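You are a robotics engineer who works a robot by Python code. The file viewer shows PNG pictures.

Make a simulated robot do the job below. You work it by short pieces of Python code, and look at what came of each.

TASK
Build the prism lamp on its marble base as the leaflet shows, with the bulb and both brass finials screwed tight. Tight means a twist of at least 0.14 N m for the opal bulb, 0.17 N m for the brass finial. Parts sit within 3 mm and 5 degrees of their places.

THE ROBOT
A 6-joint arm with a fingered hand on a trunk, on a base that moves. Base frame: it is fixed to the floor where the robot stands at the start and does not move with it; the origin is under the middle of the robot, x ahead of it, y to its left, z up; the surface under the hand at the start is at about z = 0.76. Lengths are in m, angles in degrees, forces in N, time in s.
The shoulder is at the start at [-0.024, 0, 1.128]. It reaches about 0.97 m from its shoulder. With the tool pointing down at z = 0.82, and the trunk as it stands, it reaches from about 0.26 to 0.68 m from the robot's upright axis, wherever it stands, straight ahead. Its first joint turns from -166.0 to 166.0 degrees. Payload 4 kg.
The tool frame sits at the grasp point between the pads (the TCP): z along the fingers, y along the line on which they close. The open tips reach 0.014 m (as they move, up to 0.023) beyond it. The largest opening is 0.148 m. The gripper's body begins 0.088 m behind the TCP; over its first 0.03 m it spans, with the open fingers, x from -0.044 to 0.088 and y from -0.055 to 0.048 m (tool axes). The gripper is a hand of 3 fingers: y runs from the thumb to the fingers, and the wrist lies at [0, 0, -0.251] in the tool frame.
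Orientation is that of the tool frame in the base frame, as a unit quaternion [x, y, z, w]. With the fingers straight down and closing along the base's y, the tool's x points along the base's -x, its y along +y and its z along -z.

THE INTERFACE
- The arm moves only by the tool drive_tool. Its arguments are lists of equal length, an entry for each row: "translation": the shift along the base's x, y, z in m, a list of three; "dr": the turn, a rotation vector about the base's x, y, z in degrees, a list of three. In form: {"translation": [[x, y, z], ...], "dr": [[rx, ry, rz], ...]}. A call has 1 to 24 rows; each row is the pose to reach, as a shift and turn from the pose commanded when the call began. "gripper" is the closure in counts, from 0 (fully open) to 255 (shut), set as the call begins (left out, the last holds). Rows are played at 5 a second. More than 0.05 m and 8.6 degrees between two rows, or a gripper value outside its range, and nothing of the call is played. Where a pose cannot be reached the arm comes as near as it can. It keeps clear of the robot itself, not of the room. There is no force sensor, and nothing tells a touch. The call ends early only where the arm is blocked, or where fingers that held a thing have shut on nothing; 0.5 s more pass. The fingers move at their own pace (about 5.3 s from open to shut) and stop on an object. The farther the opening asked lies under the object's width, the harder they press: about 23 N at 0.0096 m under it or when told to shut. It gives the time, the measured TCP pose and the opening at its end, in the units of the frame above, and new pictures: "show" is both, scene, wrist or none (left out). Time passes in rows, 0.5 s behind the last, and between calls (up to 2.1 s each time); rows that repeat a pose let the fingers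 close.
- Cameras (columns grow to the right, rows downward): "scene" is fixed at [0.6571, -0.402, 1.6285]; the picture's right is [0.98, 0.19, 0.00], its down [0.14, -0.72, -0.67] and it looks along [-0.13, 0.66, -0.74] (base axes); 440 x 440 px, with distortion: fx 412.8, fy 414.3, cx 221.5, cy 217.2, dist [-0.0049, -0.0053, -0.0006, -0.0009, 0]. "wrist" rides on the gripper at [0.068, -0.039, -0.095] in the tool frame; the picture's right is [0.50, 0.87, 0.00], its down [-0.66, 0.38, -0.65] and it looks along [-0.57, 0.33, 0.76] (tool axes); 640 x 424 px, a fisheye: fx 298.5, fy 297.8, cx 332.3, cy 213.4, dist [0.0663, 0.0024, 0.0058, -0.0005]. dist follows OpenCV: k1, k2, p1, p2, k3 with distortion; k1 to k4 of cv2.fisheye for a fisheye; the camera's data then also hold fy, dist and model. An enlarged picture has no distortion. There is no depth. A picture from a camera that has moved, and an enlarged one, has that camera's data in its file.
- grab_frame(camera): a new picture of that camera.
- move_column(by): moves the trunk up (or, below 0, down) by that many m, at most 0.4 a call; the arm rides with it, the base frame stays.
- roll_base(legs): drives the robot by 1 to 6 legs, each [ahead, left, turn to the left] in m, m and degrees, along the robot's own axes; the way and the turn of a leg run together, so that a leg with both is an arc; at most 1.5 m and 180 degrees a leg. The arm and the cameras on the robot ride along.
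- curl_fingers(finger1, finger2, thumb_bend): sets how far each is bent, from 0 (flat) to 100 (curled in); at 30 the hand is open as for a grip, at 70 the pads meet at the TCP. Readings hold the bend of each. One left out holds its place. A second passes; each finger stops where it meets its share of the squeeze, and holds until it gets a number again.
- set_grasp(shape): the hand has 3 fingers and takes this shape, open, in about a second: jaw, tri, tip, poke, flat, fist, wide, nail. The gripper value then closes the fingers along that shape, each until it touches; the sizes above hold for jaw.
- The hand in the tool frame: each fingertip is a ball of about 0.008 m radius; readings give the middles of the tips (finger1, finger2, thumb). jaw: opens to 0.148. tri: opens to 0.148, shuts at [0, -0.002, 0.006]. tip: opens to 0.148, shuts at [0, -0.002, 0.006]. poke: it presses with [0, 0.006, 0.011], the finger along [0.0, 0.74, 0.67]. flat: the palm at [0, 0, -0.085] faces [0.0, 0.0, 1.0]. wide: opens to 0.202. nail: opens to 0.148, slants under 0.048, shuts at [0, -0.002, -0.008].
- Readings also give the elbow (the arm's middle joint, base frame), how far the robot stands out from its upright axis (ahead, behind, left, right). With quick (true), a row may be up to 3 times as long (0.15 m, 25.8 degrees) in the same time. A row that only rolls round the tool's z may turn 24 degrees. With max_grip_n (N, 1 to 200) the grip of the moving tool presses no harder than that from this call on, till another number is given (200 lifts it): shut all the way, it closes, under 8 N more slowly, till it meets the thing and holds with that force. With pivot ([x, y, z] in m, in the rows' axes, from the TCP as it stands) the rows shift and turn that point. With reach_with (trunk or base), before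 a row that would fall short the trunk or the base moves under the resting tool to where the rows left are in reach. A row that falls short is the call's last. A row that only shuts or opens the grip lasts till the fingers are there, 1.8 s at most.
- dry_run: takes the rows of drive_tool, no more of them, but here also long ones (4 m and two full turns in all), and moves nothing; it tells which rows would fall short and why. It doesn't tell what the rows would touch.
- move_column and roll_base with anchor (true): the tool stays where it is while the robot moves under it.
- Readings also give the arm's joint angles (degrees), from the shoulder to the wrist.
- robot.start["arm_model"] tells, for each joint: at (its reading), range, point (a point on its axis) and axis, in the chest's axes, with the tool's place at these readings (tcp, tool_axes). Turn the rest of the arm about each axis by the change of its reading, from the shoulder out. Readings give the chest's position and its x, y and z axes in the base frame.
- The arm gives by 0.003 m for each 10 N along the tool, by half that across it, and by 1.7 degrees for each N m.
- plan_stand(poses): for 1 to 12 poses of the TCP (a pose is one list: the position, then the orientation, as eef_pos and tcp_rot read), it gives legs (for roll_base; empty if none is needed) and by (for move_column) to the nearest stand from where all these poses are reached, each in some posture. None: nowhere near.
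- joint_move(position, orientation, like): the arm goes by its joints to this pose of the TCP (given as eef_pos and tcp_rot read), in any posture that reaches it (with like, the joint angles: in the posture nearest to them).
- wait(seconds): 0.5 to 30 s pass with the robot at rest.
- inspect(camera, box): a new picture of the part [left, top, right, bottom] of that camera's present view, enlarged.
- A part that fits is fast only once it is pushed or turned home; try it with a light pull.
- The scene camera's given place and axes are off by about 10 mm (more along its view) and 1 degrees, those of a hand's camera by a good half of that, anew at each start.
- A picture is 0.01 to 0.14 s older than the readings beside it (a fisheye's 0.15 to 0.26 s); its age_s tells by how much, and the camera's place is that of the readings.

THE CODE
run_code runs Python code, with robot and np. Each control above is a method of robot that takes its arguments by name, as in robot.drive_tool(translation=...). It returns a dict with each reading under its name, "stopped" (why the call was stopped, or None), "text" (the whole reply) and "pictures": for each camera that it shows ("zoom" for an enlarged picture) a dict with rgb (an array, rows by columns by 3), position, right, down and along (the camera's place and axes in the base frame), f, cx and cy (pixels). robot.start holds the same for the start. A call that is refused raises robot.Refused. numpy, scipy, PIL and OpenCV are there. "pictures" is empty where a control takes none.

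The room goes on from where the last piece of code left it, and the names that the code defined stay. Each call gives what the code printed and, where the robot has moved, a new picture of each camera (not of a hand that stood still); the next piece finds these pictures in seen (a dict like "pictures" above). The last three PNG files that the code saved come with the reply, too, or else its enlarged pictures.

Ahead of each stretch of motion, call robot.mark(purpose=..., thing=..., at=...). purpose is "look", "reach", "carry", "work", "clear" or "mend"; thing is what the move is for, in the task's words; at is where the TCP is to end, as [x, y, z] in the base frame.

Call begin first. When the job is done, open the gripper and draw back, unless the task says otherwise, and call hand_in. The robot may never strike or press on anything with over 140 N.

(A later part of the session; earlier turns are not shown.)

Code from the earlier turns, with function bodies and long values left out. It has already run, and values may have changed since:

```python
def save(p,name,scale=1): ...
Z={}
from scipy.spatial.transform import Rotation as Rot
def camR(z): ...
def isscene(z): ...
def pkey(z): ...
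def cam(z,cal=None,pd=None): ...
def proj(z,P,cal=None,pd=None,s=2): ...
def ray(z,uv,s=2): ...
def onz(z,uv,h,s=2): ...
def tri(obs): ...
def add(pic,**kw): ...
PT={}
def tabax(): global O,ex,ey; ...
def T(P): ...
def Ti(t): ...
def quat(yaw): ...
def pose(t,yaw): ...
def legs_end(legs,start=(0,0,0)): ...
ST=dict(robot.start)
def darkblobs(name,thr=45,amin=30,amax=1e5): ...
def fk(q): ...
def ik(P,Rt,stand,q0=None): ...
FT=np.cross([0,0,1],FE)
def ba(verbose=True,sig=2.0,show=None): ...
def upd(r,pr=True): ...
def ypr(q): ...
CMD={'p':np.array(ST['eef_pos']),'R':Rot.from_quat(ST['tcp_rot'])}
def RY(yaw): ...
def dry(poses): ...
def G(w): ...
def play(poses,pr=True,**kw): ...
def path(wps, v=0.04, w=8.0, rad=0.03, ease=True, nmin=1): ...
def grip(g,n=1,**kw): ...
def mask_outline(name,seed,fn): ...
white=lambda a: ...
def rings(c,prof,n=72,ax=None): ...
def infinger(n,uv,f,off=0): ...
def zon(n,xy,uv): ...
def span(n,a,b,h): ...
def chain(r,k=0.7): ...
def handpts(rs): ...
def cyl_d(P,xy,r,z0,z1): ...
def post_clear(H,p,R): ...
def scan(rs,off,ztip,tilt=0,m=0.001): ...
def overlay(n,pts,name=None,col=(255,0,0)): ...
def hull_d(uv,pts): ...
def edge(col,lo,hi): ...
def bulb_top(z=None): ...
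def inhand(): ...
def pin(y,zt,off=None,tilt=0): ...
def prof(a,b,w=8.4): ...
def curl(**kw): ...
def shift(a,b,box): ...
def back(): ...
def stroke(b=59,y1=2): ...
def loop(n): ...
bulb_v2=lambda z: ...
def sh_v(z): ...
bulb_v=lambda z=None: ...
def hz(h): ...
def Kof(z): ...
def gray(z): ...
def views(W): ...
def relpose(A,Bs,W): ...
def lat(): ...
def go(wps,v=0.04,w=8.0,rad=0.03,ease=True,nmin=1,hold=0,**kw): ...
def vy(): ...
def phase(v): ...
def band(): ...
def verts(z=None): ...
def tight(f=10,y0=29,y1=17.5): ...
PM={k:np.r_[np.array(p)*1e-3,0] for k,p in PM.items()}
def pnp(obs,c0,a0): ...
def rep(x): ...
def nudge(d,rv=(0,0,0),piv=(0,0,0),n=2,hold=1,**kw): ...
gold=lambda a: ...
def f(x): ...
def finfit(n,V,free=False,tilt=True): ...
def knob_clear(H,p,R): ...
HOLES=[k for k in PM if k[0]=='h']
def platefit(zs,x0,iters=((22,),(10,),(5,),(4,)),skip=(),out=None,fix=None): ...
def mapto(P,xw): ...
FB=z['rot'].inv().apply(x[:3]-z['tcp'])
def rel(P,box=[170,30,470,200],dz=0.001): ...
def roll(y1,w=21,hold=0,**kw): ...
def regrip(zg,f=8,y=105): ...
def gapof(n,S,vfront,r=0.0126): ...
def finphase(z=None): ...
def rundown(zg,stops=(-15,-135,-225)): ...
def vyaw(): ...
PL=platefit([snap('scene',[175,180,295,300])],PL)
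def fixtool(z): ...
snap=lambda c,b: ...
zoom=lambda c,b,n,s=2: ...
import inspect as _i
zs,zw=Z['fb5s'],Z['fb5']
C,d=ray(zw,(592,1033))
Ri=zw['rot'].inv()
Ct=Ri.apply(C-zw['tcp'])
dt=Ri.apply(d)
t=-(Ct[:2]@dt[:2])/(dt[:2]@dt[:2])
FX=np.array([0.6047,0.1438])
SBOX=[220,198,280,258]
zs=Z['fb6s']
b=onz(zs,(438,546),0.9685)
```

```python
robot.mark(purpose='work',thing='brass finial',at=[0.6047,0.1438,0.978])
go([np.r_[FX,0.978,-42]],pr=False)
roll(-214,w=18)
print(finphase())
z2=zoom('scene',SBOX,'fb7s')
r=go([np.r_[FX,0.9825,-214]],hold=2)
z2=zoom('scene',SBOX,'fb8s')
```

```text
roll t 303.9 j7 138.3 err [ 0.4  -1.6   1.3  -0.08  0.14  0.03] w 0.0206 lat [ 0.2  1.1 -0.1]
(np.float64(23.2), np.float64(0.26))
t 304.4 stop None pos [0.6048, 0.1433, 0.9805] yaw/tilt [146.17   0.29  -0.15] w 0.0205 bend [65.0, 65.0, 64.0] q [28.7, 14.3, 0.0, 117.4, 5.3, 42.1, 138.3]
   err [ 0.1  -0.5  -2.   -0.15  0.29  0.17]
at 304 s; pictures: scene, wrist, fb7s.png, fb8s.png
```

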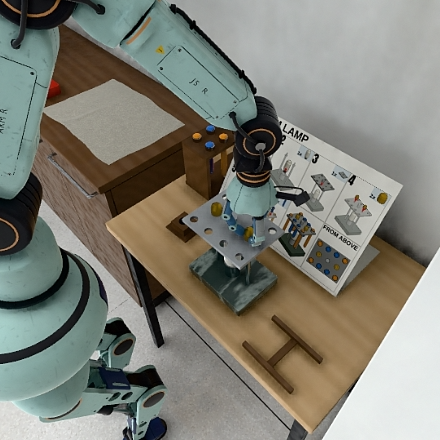

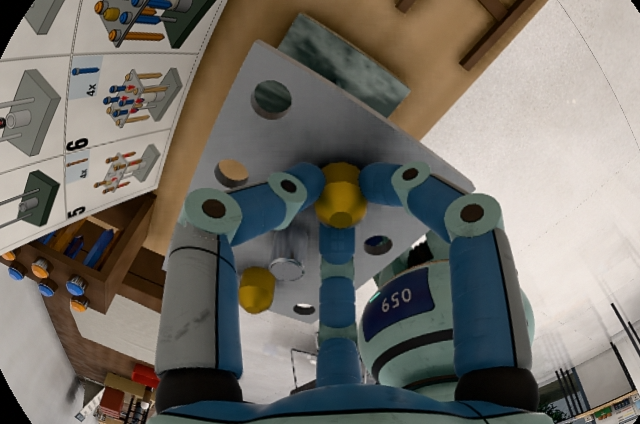

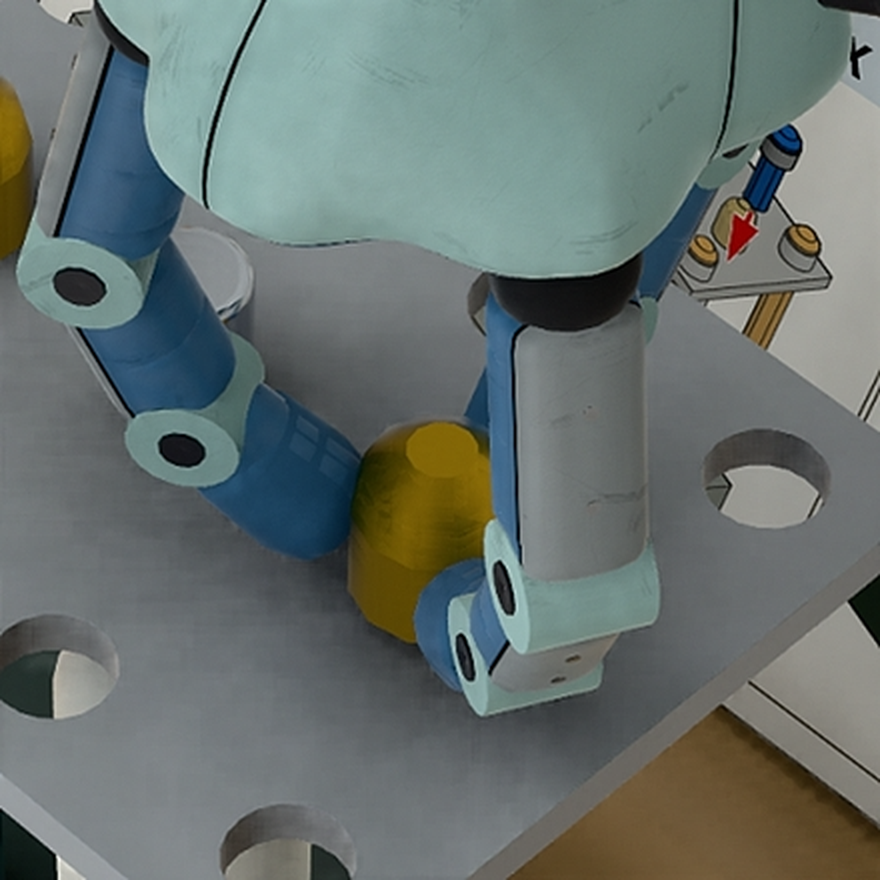

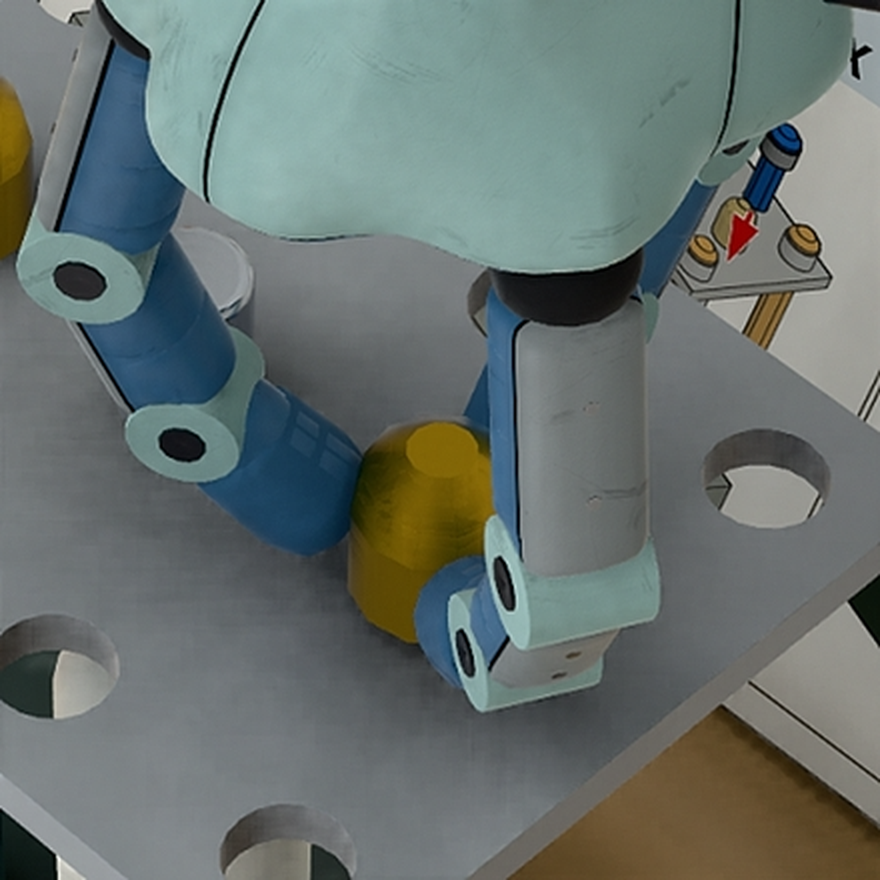

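```python
FX=np.array([0.6047,0.1440]);TOT=178
def rundown(zg,stops=(-232,),y0=88):
    global TOT
    regrip(zg,8,y0);p0=finphase()[0]
    for y in stops:
        TOT+=CMD['yaw']-y
        roll(y,w=18,hold=0);p=finphase();d=(p[0]-p0+3)%30-3;print('  slip',round(d,1),p,'TOT',TOT)
        if d>4.5: return True
        p0=p[0]
    return False
robot.mark(purpose='work',thing='brass finial',at=[0.6047,0.144,0.986])
for zg in (0.9865,0.9858):
    if rundown(zg): break
z1=zoom('wrist',[285,125,405,245],'fb9')
z2=zoom('scene',SBOX,'fb9s')
```

```text
roll t 309.7 j7 -163.8 err [-0.1   0.6   0.9   0.    0.    0.38] w 0.0299 lat [-0.1  0.2  0.6]
t 311.2 stop None pos [0.6057, 0.1428, 0.9874] yaw/tilt [88.06  0.08  0.08] w 0.0201 bend [65.0, 65.0, 64.0] q [28.8, 13.5, 0.0, 117.2, 5.5, 42.9, -163.8]
   err [ 1.   -1.2   0.9   0.08  0.08  0.06]
[[0.0146, 0.0093, 0.006], [-0.015, 0.0091, 0.0049], [0.0004, -0.0163, 0.0059]]
roll t 315.8 j7 156.2 err [ 1.3  -1.2   0.5  -0.11  0.31  0.05] w 0.0213 lat [ 0.5 -0.4 -0.7]
  slip 1.4 (np.float64(22.4), np.float64(0.23)) TOT 498.0
roll t 321.5 j7 -163.3 err [ 0.9  -0.6   0.5  -0.16  0.    0.06] w 0.0309 lat [ 0.3  0.7 -1.1]
t 323.2 stop None pos [0.6054, 0.1453, 0.9868] yaw/tilt [87.89  0.   -0.16] w 0.0215 bend [65.0, 65.0, 64.0] q [28.7, 13.7, 0.0, 117.1, 5.1, 42.9, -163.2]
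   err [ 0.7   1.3   1.   -0.16  0.   -0.11]
[[0.0154, 0.0093, 0.0049], [-0.0146, 0.0092, 0.0052], [0.0002, -0.0176, 0.0042]]
roll t 327.4 j7 156.3 err [ 0.5  -0.6   1.   -0.05  0.15  0.05] w 0.0211 lat [0.4 0.6 0.5]
  slip 3.0 (np.float64(5.8), np.float64(0.2)) TOT 818.0
at 327 s; pictures: scene, wrist, fb9.png, fb9s.png
```

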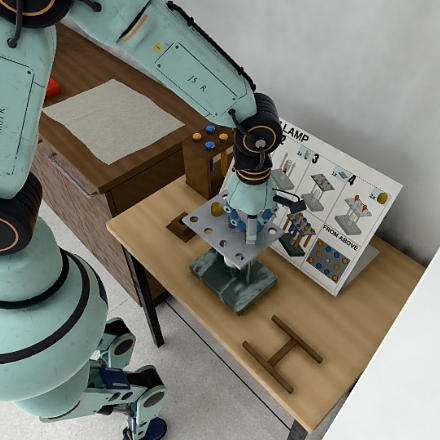

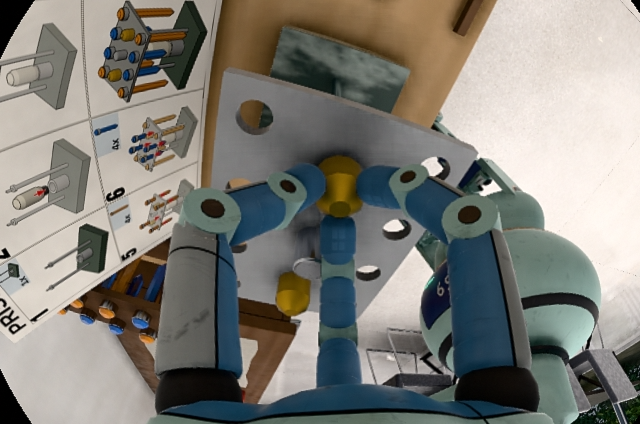

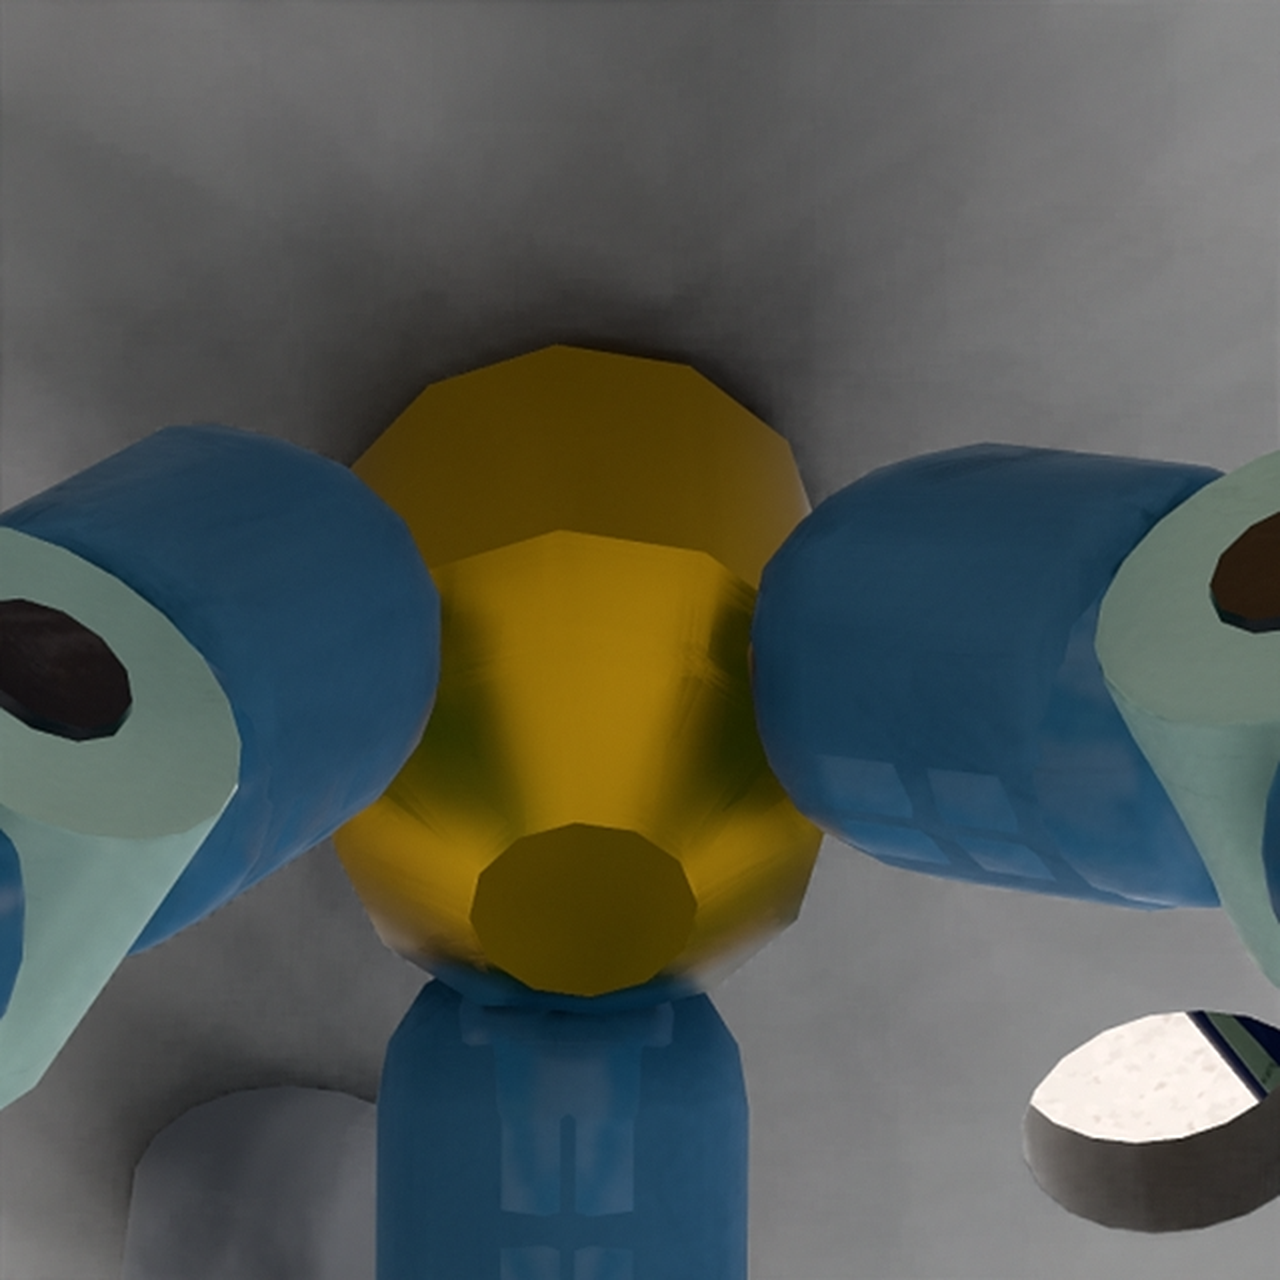

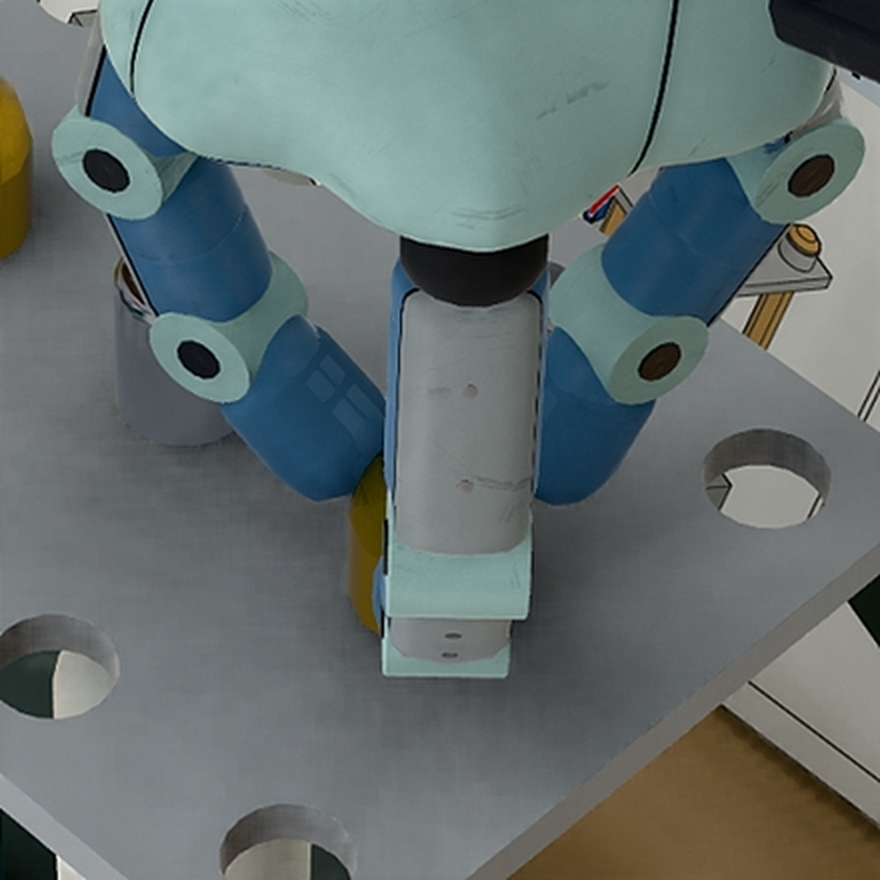

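```python
robot.mark(purpose='work',thing='brass finial',at=[0.6047,0.144,0.985])
if not rundown(0.985): rundown(0.9845,stops=(-72,-172,-232))
z1=zoom('wrist',[285,125,405,245],'fb9')
z2=zoom('scene',SBOX,'fb9s')
```

```text
roll t 332.5 j7 -163.9 err [ 0.3  -0.2   0.4   0.    0.    0.38] w 0.0308 lat [-1.1  0.8 -0.2]
t 334.2 stop None pos [0.6057, 0.144, 0.985] yaw/tilt [88.06  0.08  0.08] w 0.0214 bend [65.0, 65.0, 64.0] q [28.7, 13.8, 0.0, 117.2, 5.5, 42.6, -163.7]
   err [1.   0.   0.   0.08 0.08 0.06]
[[0.0143, 0.0084, 0.0059], [-0.0147, 0.0081, 0.0042], [-0.0005, -0.0181, 0.0046]]
roll t 338.5 j7 156.5 err [-0.2  -2.3   1.2   0.05  0.1  -0.1 ] w 0.0204 lat [ 0.9  0.2 -0.5]
  slip 3.0 (np.float64(19.1), np.float64(0.31)) TOT 1138.0
roll t 343.4 j7 -163.8 err [0.9  0.9  0.8  0.08 0.08 0.22] w 0.0291 lat [ 0.1  0.7 -0.3]
t 344.9 stop None pos [0.6043, 0.1448, 0.986] yaw/tilt [87.89  0.16  0.17] w 0.0204 bend [65.0, 65.0, 64.0] q [28.7, 13.6, 0.0, 117.4, 5.5, 42.5, -163.6]
   err [-0.4   0.8   1.5   0.16  0.16 -0.11]
[[0.0141, 0.009, 0.0064], [-0.0143, 0.0085, 0.0049], [-0.0001, -0.0182, 0.0059]]
roll t 347.4 j7 -3.3 err [ 0.3  -0.7   1.   -0.13 -0.19  0.07] w 0.0189 lat [-0.7  0.2 -0.2]
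  slip 0.9 (np.float64(30.0), np.float64(0.35)) TOT 1298.0
roll t 349.3 j7 96.6 err [ 0.7  -1.3  -0.6  -0.25  0.33 -0.2 ] w 0.0193 lat [-0.7  1.4 -0.4]
  slip 0.3 (np.float64(0.3), np.float64(0.28)) TOT 1398.0
roll t 350.7 j7 156.5 err [ 0.3  -1.   -0.4  -0.05  0.15 -0.1 ] w 0.0189 lat [-0.7  1.4  0.3]
  slip 1.1 (np.float64(1.4), np.float64(0.36)) TOT 1458.0
at 351 s; pictures: scene, wrist, fb9.png, fb9s.png
```

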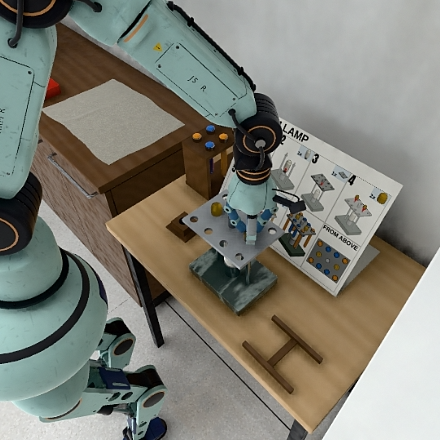

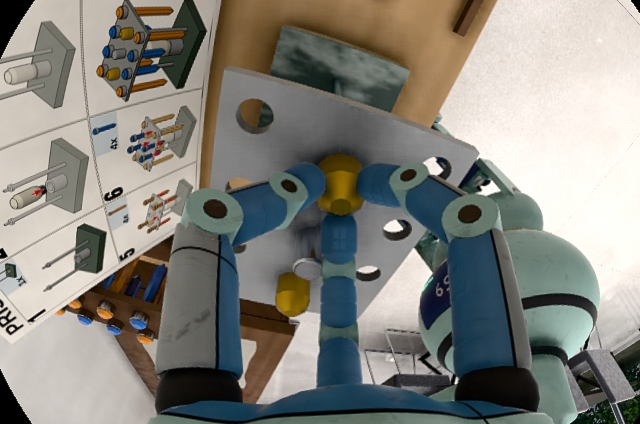

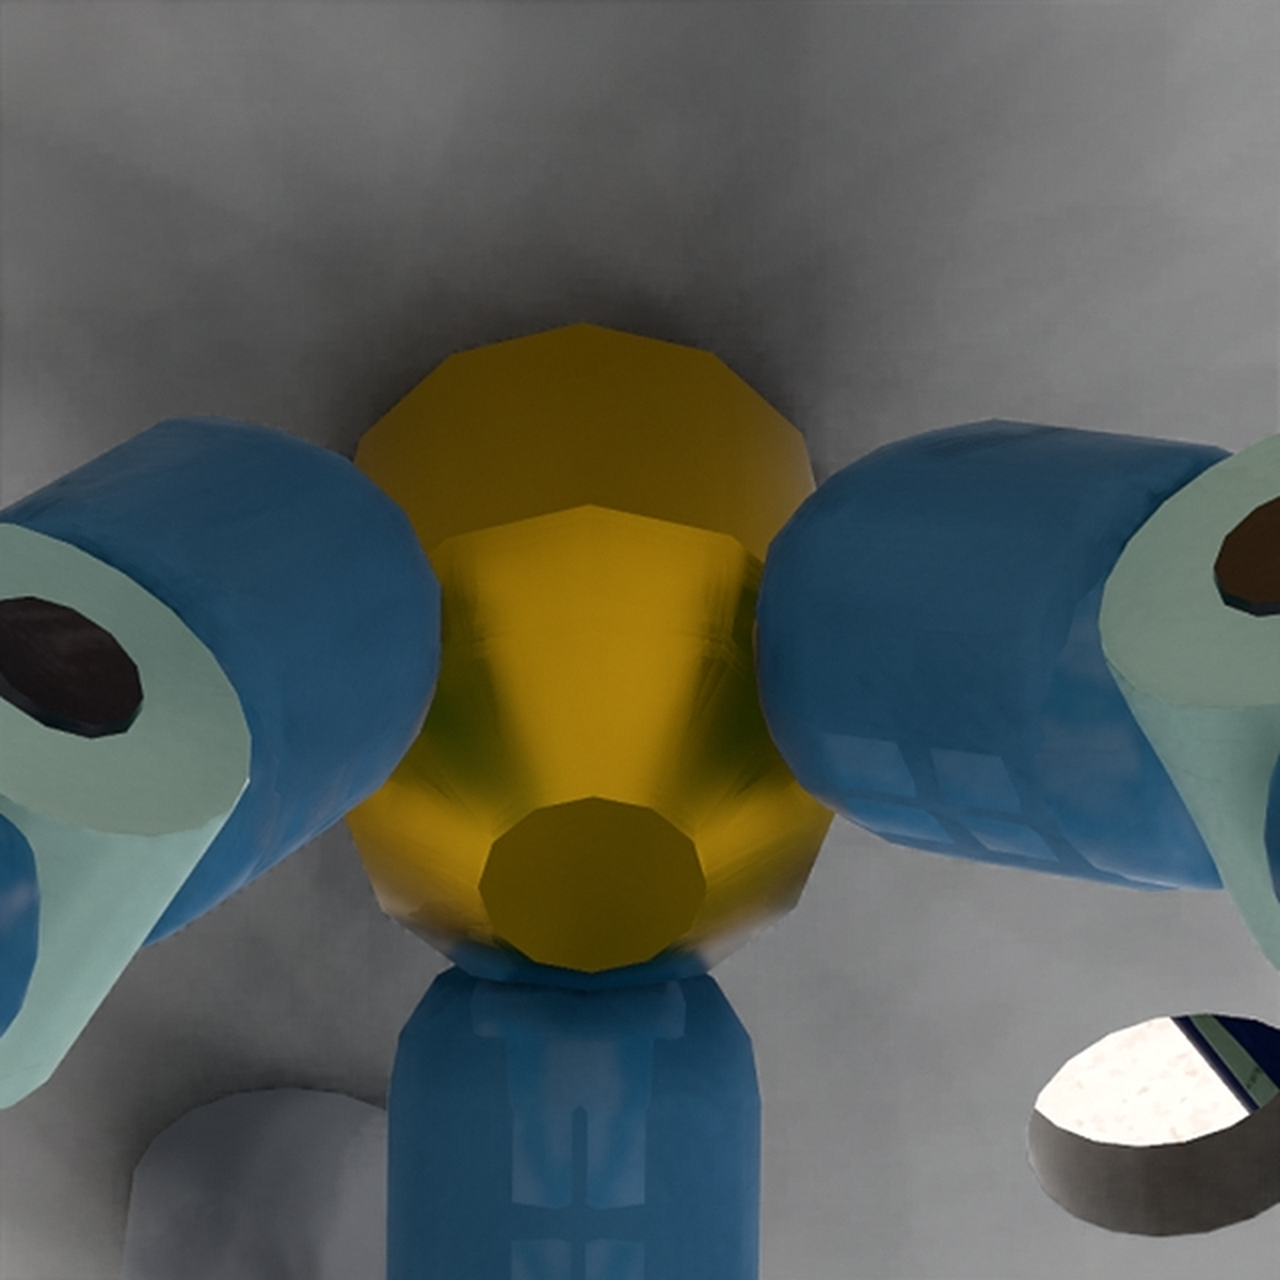

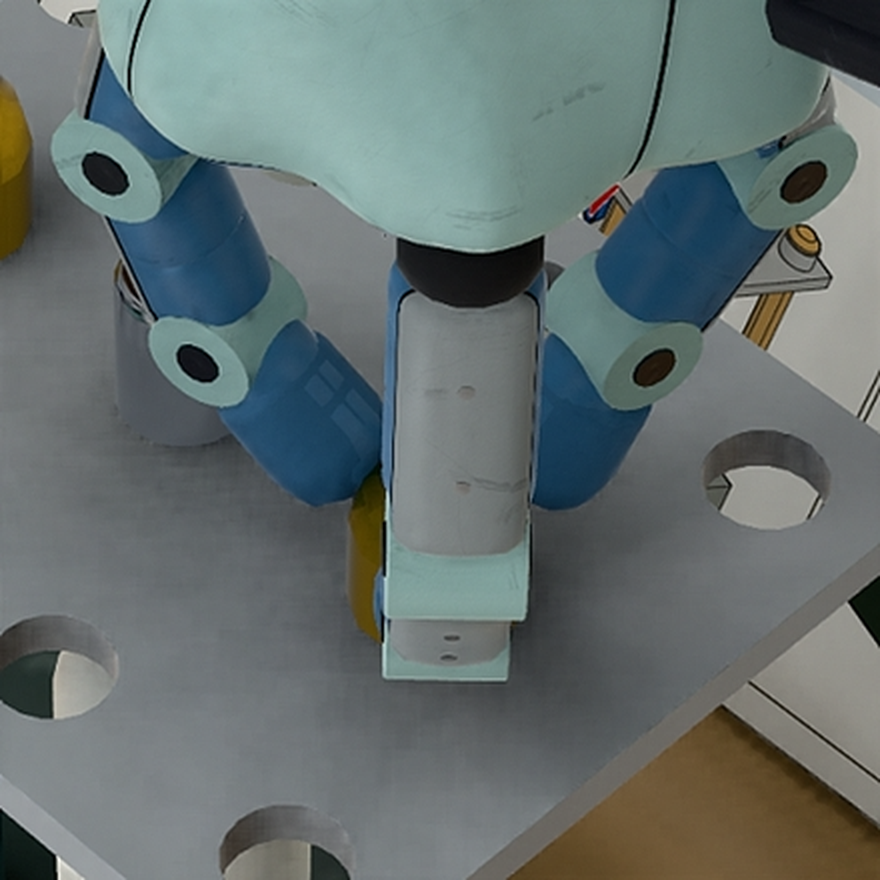

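```python
robot.mark(purpose='work',thing='brass finial',at=[0.6047,0.144,0.978])
regrip(0.978,20,-42)
p0=finphase()[0];print('phase',p0);lag=0;TL=[]
for k in range(7):
    st=24 if lag<2.5 else 12
    r=roll(CMD['yaw']-st,w=8,hold=2);TOT+=st;p=finphase()[0];lag+=(p-p0+3)%30-3;p0=p;TL.append((CMD['yaw'],lag,r['err'][5]));print('   yaw',CMD['yaw'],'lag',round(lag,1),'TOT',TOT)
    if r['err'][5]>0.5 and lag>5 or lag>11: break
z1=zoom('wrist',[285,125,405,245],'fb10')
z2=zoom('scene',SBOX,'fb10s')
```

```text
roll t 354.8 j7 -33.6 err [ 0.2   0.1   2.1   0.02 -0.25  0.31] w 0.029 lat [-0.5 -1.  -0.3]
t 357.2 stop None pos [0.6052, 0.1438, 0.9771] yaw/tilt [-41.94  -0.21  -0.08] w 0.0188 bend [66.0, 65.0, 65.0] q [28.5, 14.3, 0.0, 117.9, 5.3, 41.1, -33.5]
   err [ 0.5  -0.2  -0.9  -0.08 -0.21  0.06]
[[0.0143, 0.0085, 0.0049], [-0.0154, 0.0086, 0.0061], [-0.0001, -0.0168, 0.0067]]
phase 20.7
roll t 358.5 j7 -9.5 err [ 0.5   0.2  -0.1   0.07 -0.32 -0.08] w 0.0188 lat [-0.8 -0.5 -0.1]
   yaw -66.0 lag 3.5 TOT 1482.0
roll t 359.6 j7 2.3 err [ 0.7   0.3   0.    0.02 -0.16  0.34] w 0.0188 lat [-0.8 -0.5 -0.1]
   yaw -78.0 lag 3.2 TOT 1494.0
roll t 360.7 j7 14.9 err [ 0.8   0.4  -0.2  -0.24 -0.08  0.  ] w 0.0187 lat [-0.  -0.8 -0.1]
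   yaw -90.0 lag 3.6 TOT 1506.0
roll t 361.8 j7 26.2 err [ 0.9  -0.1  -0.2  -0.09 -0.07  0.39] w 0.0187 lat [-0.1 -0.9 -0.1]
   yaw -102.0 lag 5.7 TOT 1518.0
roll t 363.1 j7 38.1 err [ 0.1  -0.3  -1.   -0.29 -0.19  0.84] w 0.0187 lat [-1.2 -0.9 -0.1]
   yaw -114.0 lag 8.8 TOT 1530.0
at 363 s; pictures: scene, wrist, fb10.png, fb10s.png
```

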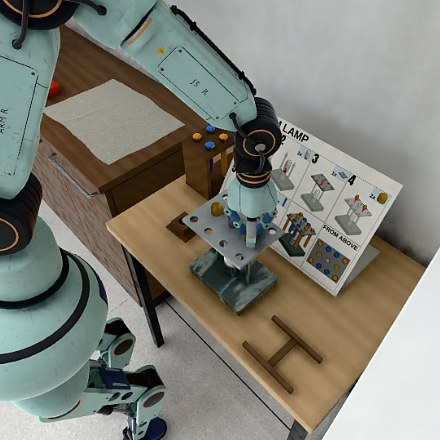

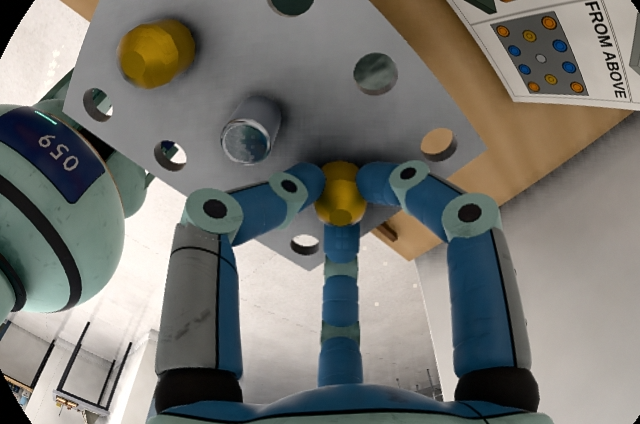

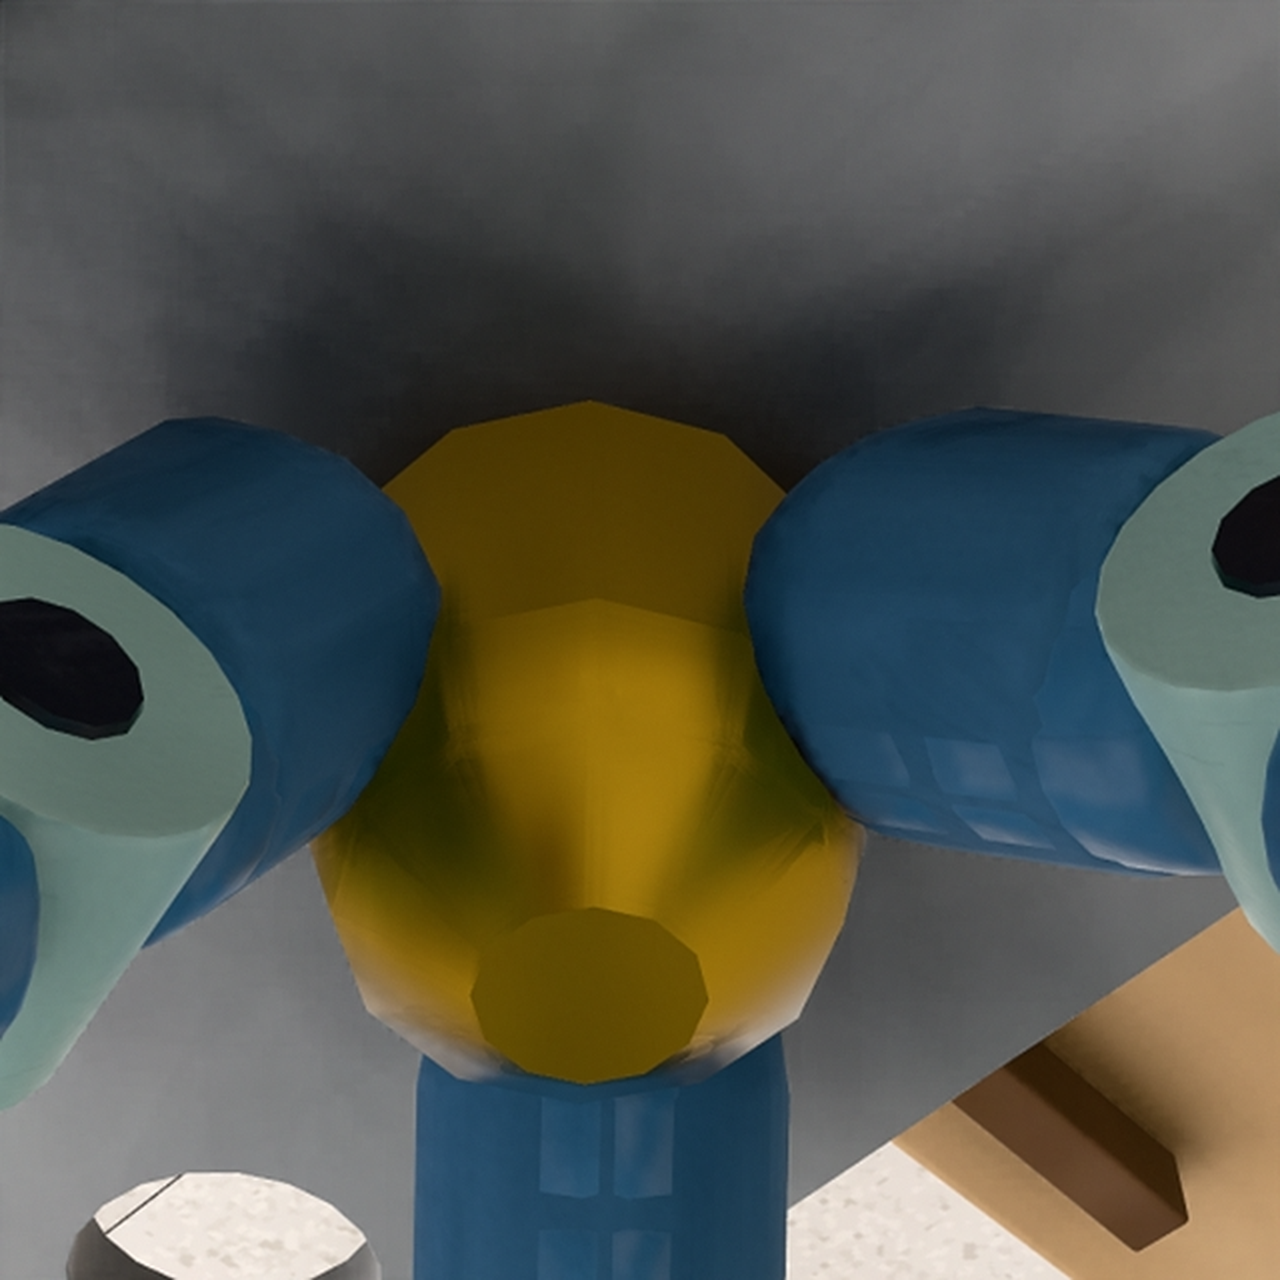

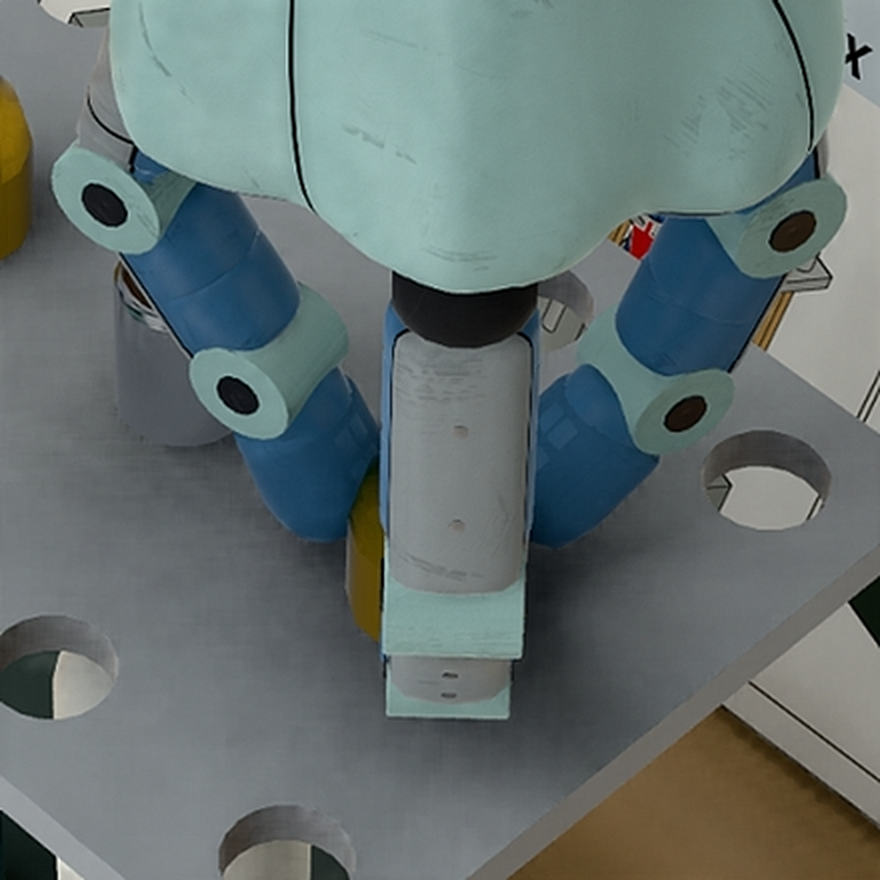

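```python
r=roll(CMD['yaw']-10,w=6,hold=2);TOT+=10;p=finphase()[0];lag+=(p-p0+3)%30-3;p0=p;print('   yaw',CMD['yaw'],'lag',round(lag,1),'TOT',TOT)
print(vyaw())
z1=zoom('scene',[170,105,250,185],'rk1',2)
```

```text
roll t 364.2 j7 48.0 err [-0.1  -0.4  -1.   -0.21  0.15  0.87] w 0.0186 lat [-1.2 -0.9 -0.1]
   yaw -124.0 lag 12.7 TOT 1540.0
platefit n 204 med 0.22 [  0.5667   0.1738   0.9571 -36.7469   0.1171   0.1439]
0.8942955419506404
at 364 s; pictures: scene, wrist, rk1.png
```

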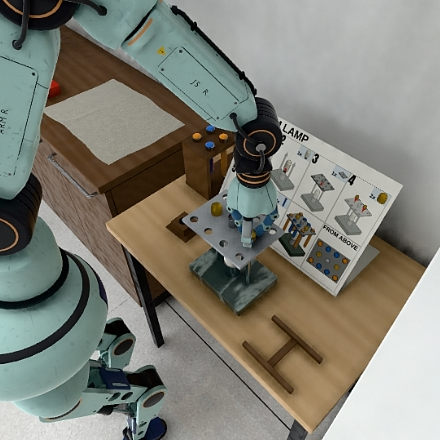

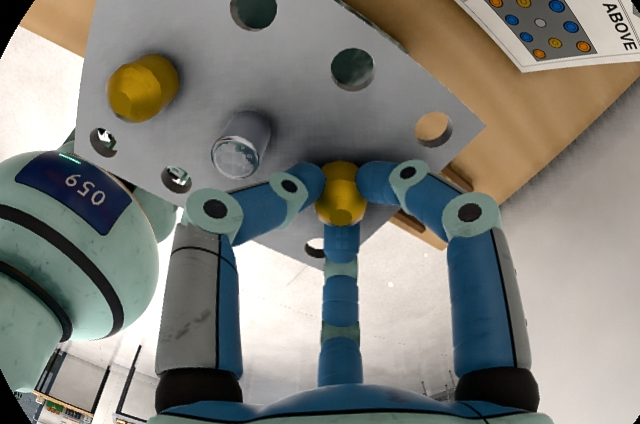

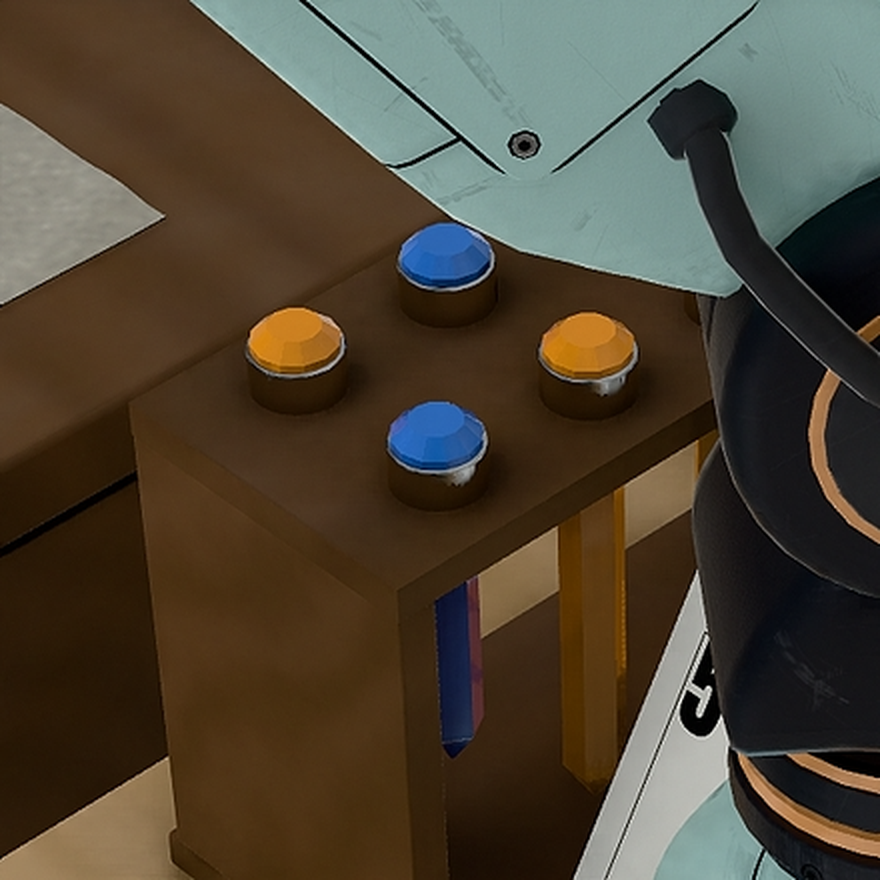

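```python
print({k:np.round(v,4) for k,v in PT.items() if k[0] in 'LR' or 'leaf' in k})
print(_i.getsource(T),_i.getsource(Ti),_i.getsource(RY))
RPL=Rot.from_euler('zyx',PL[3:],degrees=True)
HP={k:PL[:3]+RPL.apply(PM[k]) for k in HOLES};print(HP)
def prism_d(P,xy,z0):
    return np.minimum.reduce([cyl_d(P,xy,r,z0,z0+h) for r,h in((.0125,.012),(.0105,.015),(.008,.0175),(.006,.019))])
def hand(r):
    H=handpts([r]*3);return np.r_[H,[[.068,-.039,-.100,.022,4]]]
H0=hand(.0255);H1=hand(.019)
def leafpts():
    a=np.r_[Ti([-0.212,0.135,0.765])];b=PT['leafTL'];e=np.r_[ex[:2],0]
    return np.array([a+(b-a)*t+e*s for t in np.linspace(.5,1,60) for s in np.arange(0,.1,.004)])
from scipy.spatial import cKDTree
LF=cKDTree(leafpts())
def pick_clear(k,yaw,left,H=H0):
    P=RY(yaw).apply(H[:,:3])+np.r_[PT[k][:2],0.935]
    n=min([(prism_d(P,PT[j][:2],.92)-H[:,3]).min() for j in left if j!=k]+[.05]);return round(n*1e3,1),round((LF.query(P)[0]-H[:,3]).min()*1e3,1)
def place_clear(h,yaw,filled,H=H0):
    P=RY(yaw).apply(H[:,:3])+HP[h]+[0,0,.015]
    d=[(prism_d(P,HP[j][:2],PL[2])-H[:,3]).min() for j in filled]+[(cyl_d(P,PL[:2],.01,.95,.9855)-H[:,3]).min()]
    for s in ((0.5251,0.2043),(0.6053,0.1447)): d+=[(cyl_d(P,np.array(s),r,.95,z)-H[:,3]).min() for r,z in((.0127,.979),(.009,.984),(.005,.986))]
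    return round(min(d)*1e3,1)
left=['L0','L1','L2','L3','R0','R1','R2','R3'];filled=[];ys=np.arange(-80,31,10)
print('yaw',ys)
for k,h in [('L0','hr3'),('R1','hl3'),('R2','hr0'),('L3','hl0'),('R0','hr2'),('L1','hr1'),('L2','hl2'),('R3','hl1')]:
    c=np.array([pick_clear(k,y,left) for y in ys]);print(k,'nb',c[:,0]);print('   leaf',c[:,1]);print('  ',h,np.array([place_clear(h,y,filled) for y in ys]));left.remove(k);filled.append(h)
```

```text
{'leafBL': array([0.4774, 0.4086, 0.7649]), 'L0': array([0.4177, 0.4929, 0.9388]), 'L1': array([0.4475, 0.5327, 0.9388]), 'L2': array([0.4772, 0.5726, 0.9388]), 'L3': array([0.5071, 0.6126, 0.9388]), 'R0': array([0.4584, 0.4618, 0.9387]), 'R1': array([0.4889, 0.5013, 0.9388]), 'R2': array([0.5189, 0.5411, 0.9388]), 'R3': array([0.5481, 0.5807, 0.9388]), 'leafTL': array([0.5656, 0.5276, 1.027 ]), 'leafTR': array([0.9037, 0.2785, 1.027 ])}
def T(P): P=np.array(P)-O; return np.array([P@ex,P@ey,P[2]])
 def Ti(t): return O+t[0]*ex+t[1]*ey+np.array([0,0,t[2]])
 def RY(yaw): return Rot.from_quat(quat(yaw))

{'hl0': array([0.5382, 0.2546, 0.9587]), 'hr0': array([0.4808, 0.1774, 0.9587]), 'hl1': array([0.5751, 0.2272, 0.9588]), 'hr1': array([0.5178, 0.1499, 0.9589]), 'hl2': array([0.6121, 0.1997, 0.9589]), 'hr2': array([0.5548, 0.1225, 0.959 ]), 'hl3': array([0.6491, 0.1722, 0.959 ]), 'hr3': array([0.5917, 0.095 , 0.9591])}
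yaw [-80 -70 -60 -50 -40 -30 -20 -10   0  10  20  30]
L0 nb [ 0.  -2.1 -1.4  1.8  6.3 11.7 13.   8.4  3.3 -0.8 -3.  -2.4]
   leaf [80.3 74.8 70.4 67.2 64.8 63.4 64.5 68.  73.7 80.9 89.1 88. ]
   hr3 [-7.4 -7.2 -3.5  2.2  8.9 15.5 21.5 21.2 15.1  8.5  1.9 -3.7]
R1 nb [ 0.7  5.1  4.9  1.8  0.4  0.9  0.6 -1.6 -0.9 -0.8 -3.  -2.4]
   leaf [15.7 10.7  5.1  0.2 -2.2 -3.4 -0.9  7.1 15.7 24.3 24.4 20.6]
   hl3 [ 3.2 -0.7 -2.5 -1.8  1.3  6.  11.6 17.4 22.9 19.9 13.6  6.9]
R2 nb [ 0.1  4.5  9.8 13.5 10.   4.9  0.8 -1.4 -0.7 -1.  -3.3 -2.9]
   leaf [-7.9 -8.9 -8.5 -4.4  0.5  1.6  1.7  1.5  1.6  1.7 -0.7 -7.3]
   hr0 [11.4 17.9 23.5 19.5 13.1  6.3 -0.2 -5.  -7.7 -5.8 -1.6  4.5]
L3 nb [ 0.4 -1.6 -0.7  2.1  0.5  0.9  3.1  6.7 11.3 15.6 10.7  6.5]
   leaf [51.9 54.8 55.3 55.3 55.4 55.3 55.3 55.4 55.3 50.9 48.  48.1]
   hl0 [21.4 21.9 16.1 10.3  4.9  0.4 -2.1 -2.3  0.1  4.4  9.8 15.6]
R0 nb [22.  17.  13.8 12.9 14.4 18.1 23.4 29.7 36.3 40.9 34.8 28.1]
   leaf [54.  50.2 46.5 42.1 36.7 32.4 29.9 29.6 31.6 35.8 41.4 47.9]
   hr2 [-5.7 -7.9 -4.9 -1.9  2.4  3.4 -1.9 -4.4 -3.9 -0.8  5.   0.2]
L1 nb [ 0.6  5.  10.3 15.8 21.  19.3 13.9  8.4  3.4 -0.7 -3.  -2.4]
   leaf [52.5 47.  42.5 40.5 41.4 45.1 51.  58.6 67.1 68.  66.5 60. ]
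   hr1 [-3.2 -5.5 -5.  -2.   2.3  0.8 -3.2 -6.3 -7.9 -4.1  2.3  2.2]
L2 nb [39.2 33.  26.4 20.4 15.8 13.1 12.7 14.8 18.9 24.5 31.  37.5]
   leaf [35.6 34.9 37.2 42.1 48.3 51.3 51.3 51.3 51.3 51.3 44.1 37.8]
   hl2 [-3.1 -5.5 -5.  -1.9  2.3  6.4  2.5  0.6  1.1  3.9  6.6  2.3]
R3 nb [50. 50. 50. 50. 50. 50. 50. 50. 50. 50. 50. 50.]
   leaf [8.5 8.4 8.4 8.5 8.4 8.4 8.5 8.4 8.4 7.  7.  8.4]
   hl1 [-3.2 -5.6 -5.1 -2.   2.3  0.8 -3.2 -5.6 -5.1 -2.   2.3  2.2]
at 364 s; pictures: none, as the robot has not moved
```

```python
for r in (.0205,.022,.023,.0255): print(r,[round(knob_clear(handpts([r]*3),np.r_[0.6053,0.1447,z],RY(-124))*1e3,1) for z in (.978,.982,.99)])
for p,y in [(np.r_[PT['L3'][:2],1.085],-10),(np.r_[PT['L3'][:2],1.10],-10),(np.r_[PT['L3'][:2],1.11],-10),(np.r_[PT['R2'][:2],1.11],-35),(np.r_[PT['L0'][:2],1.15],-25),(np.r_[HP['hr0'][:2],1.15],-40),(np.r_[HP['hl3'][:2],1.15],-10)]:
    print(p,dry([(p,RY(y))])[:260])
```

```text
0.0205 [np.float64(0.2), np.float64(2.6), np.float64(7.2)]
0.022 [np.float64(-0.7), np.float64(1.6), np.float64(6.1)]
0.023 [np.float64(-1.3), np.float64(0.9), np.float64(5.3)]
0.0255 [np.float64(-3.0), np.float64(-0.9), np.float64(3.4)]
[0.5071 0.6126 1.085 ] every row is in reach
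fingertips at the last pose, as now bent (base frame): [[0.494, 0.622, 1.081], [0.523, 0.619, 1.08], [0.505, 0.595, 1.08]]
[0.5071 0.6126 1.1   ] every row is in reach
fingertips at the last pose, as now bent (base frame): [[0.494, 0.622, 1.096], [0.523, 0.619, 1.095], [0.505, 0.595, 1.095]]
[0.5071 0.6126 1.11  ] every row is in reach
fingertips at the last pose, as now bent (base frame): [[0.494, 0.622, 1.106], [0.523, 0.619, 1.105], [0.505, 0.595, 1.105]]
[0.5189 0.5411 1.11  ] every row is in reach
fingertips at the last pose, as now bent (base frame): [[0.511, 0.555, 1.106], [0.536, 0.54, 1.105], [0.51, 0.527, 1.105]]
[0.4177 0.4929 1.15  ] every row is in reach
fingertips at the last pose, as now bent (base frame): [[0.408, 0.505, 1.146], [0.435, 0.495, 1.145], [0.411, 0.477, 1.145]]
[0.4808 0.1774 1.15  ] every row is in reach
fingertips at the last pose, as now bent (base frame): [[0.474, 0.192, 1.146], [0.498, 0.175, 1.145], [0.47, 0.164, 1.145]]
[0.6491 0.1722 1.15  ] every row is in reach
fingertips at the last pose, as now bent (base frame): [[0.636, 0.181, 1.146], [0.665, 0.178, 1.145], [0.647, 0.155, 1.145]]
at 364 s; pictures: scene, wrist
```

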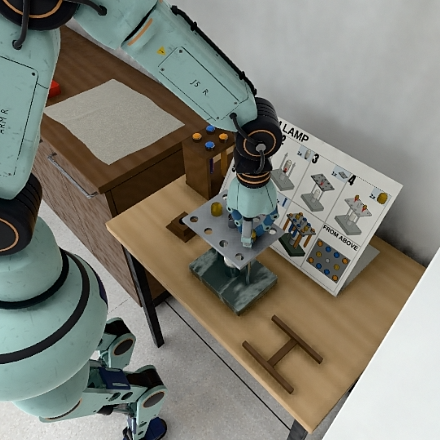

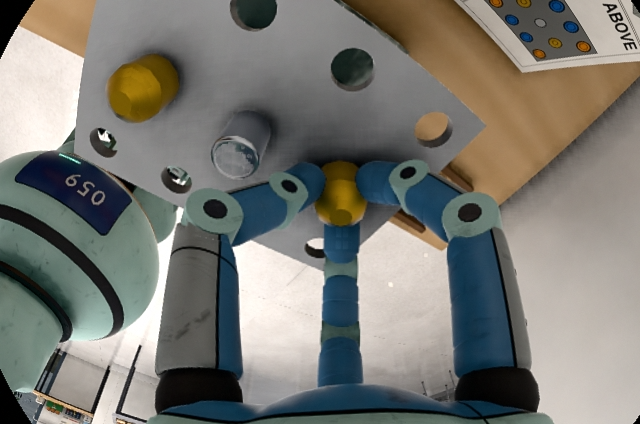

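```python
z1=zoom('wrist',[215,120,325,230],'th1')
```

```text
at 364 s; pictures: th1.png
```

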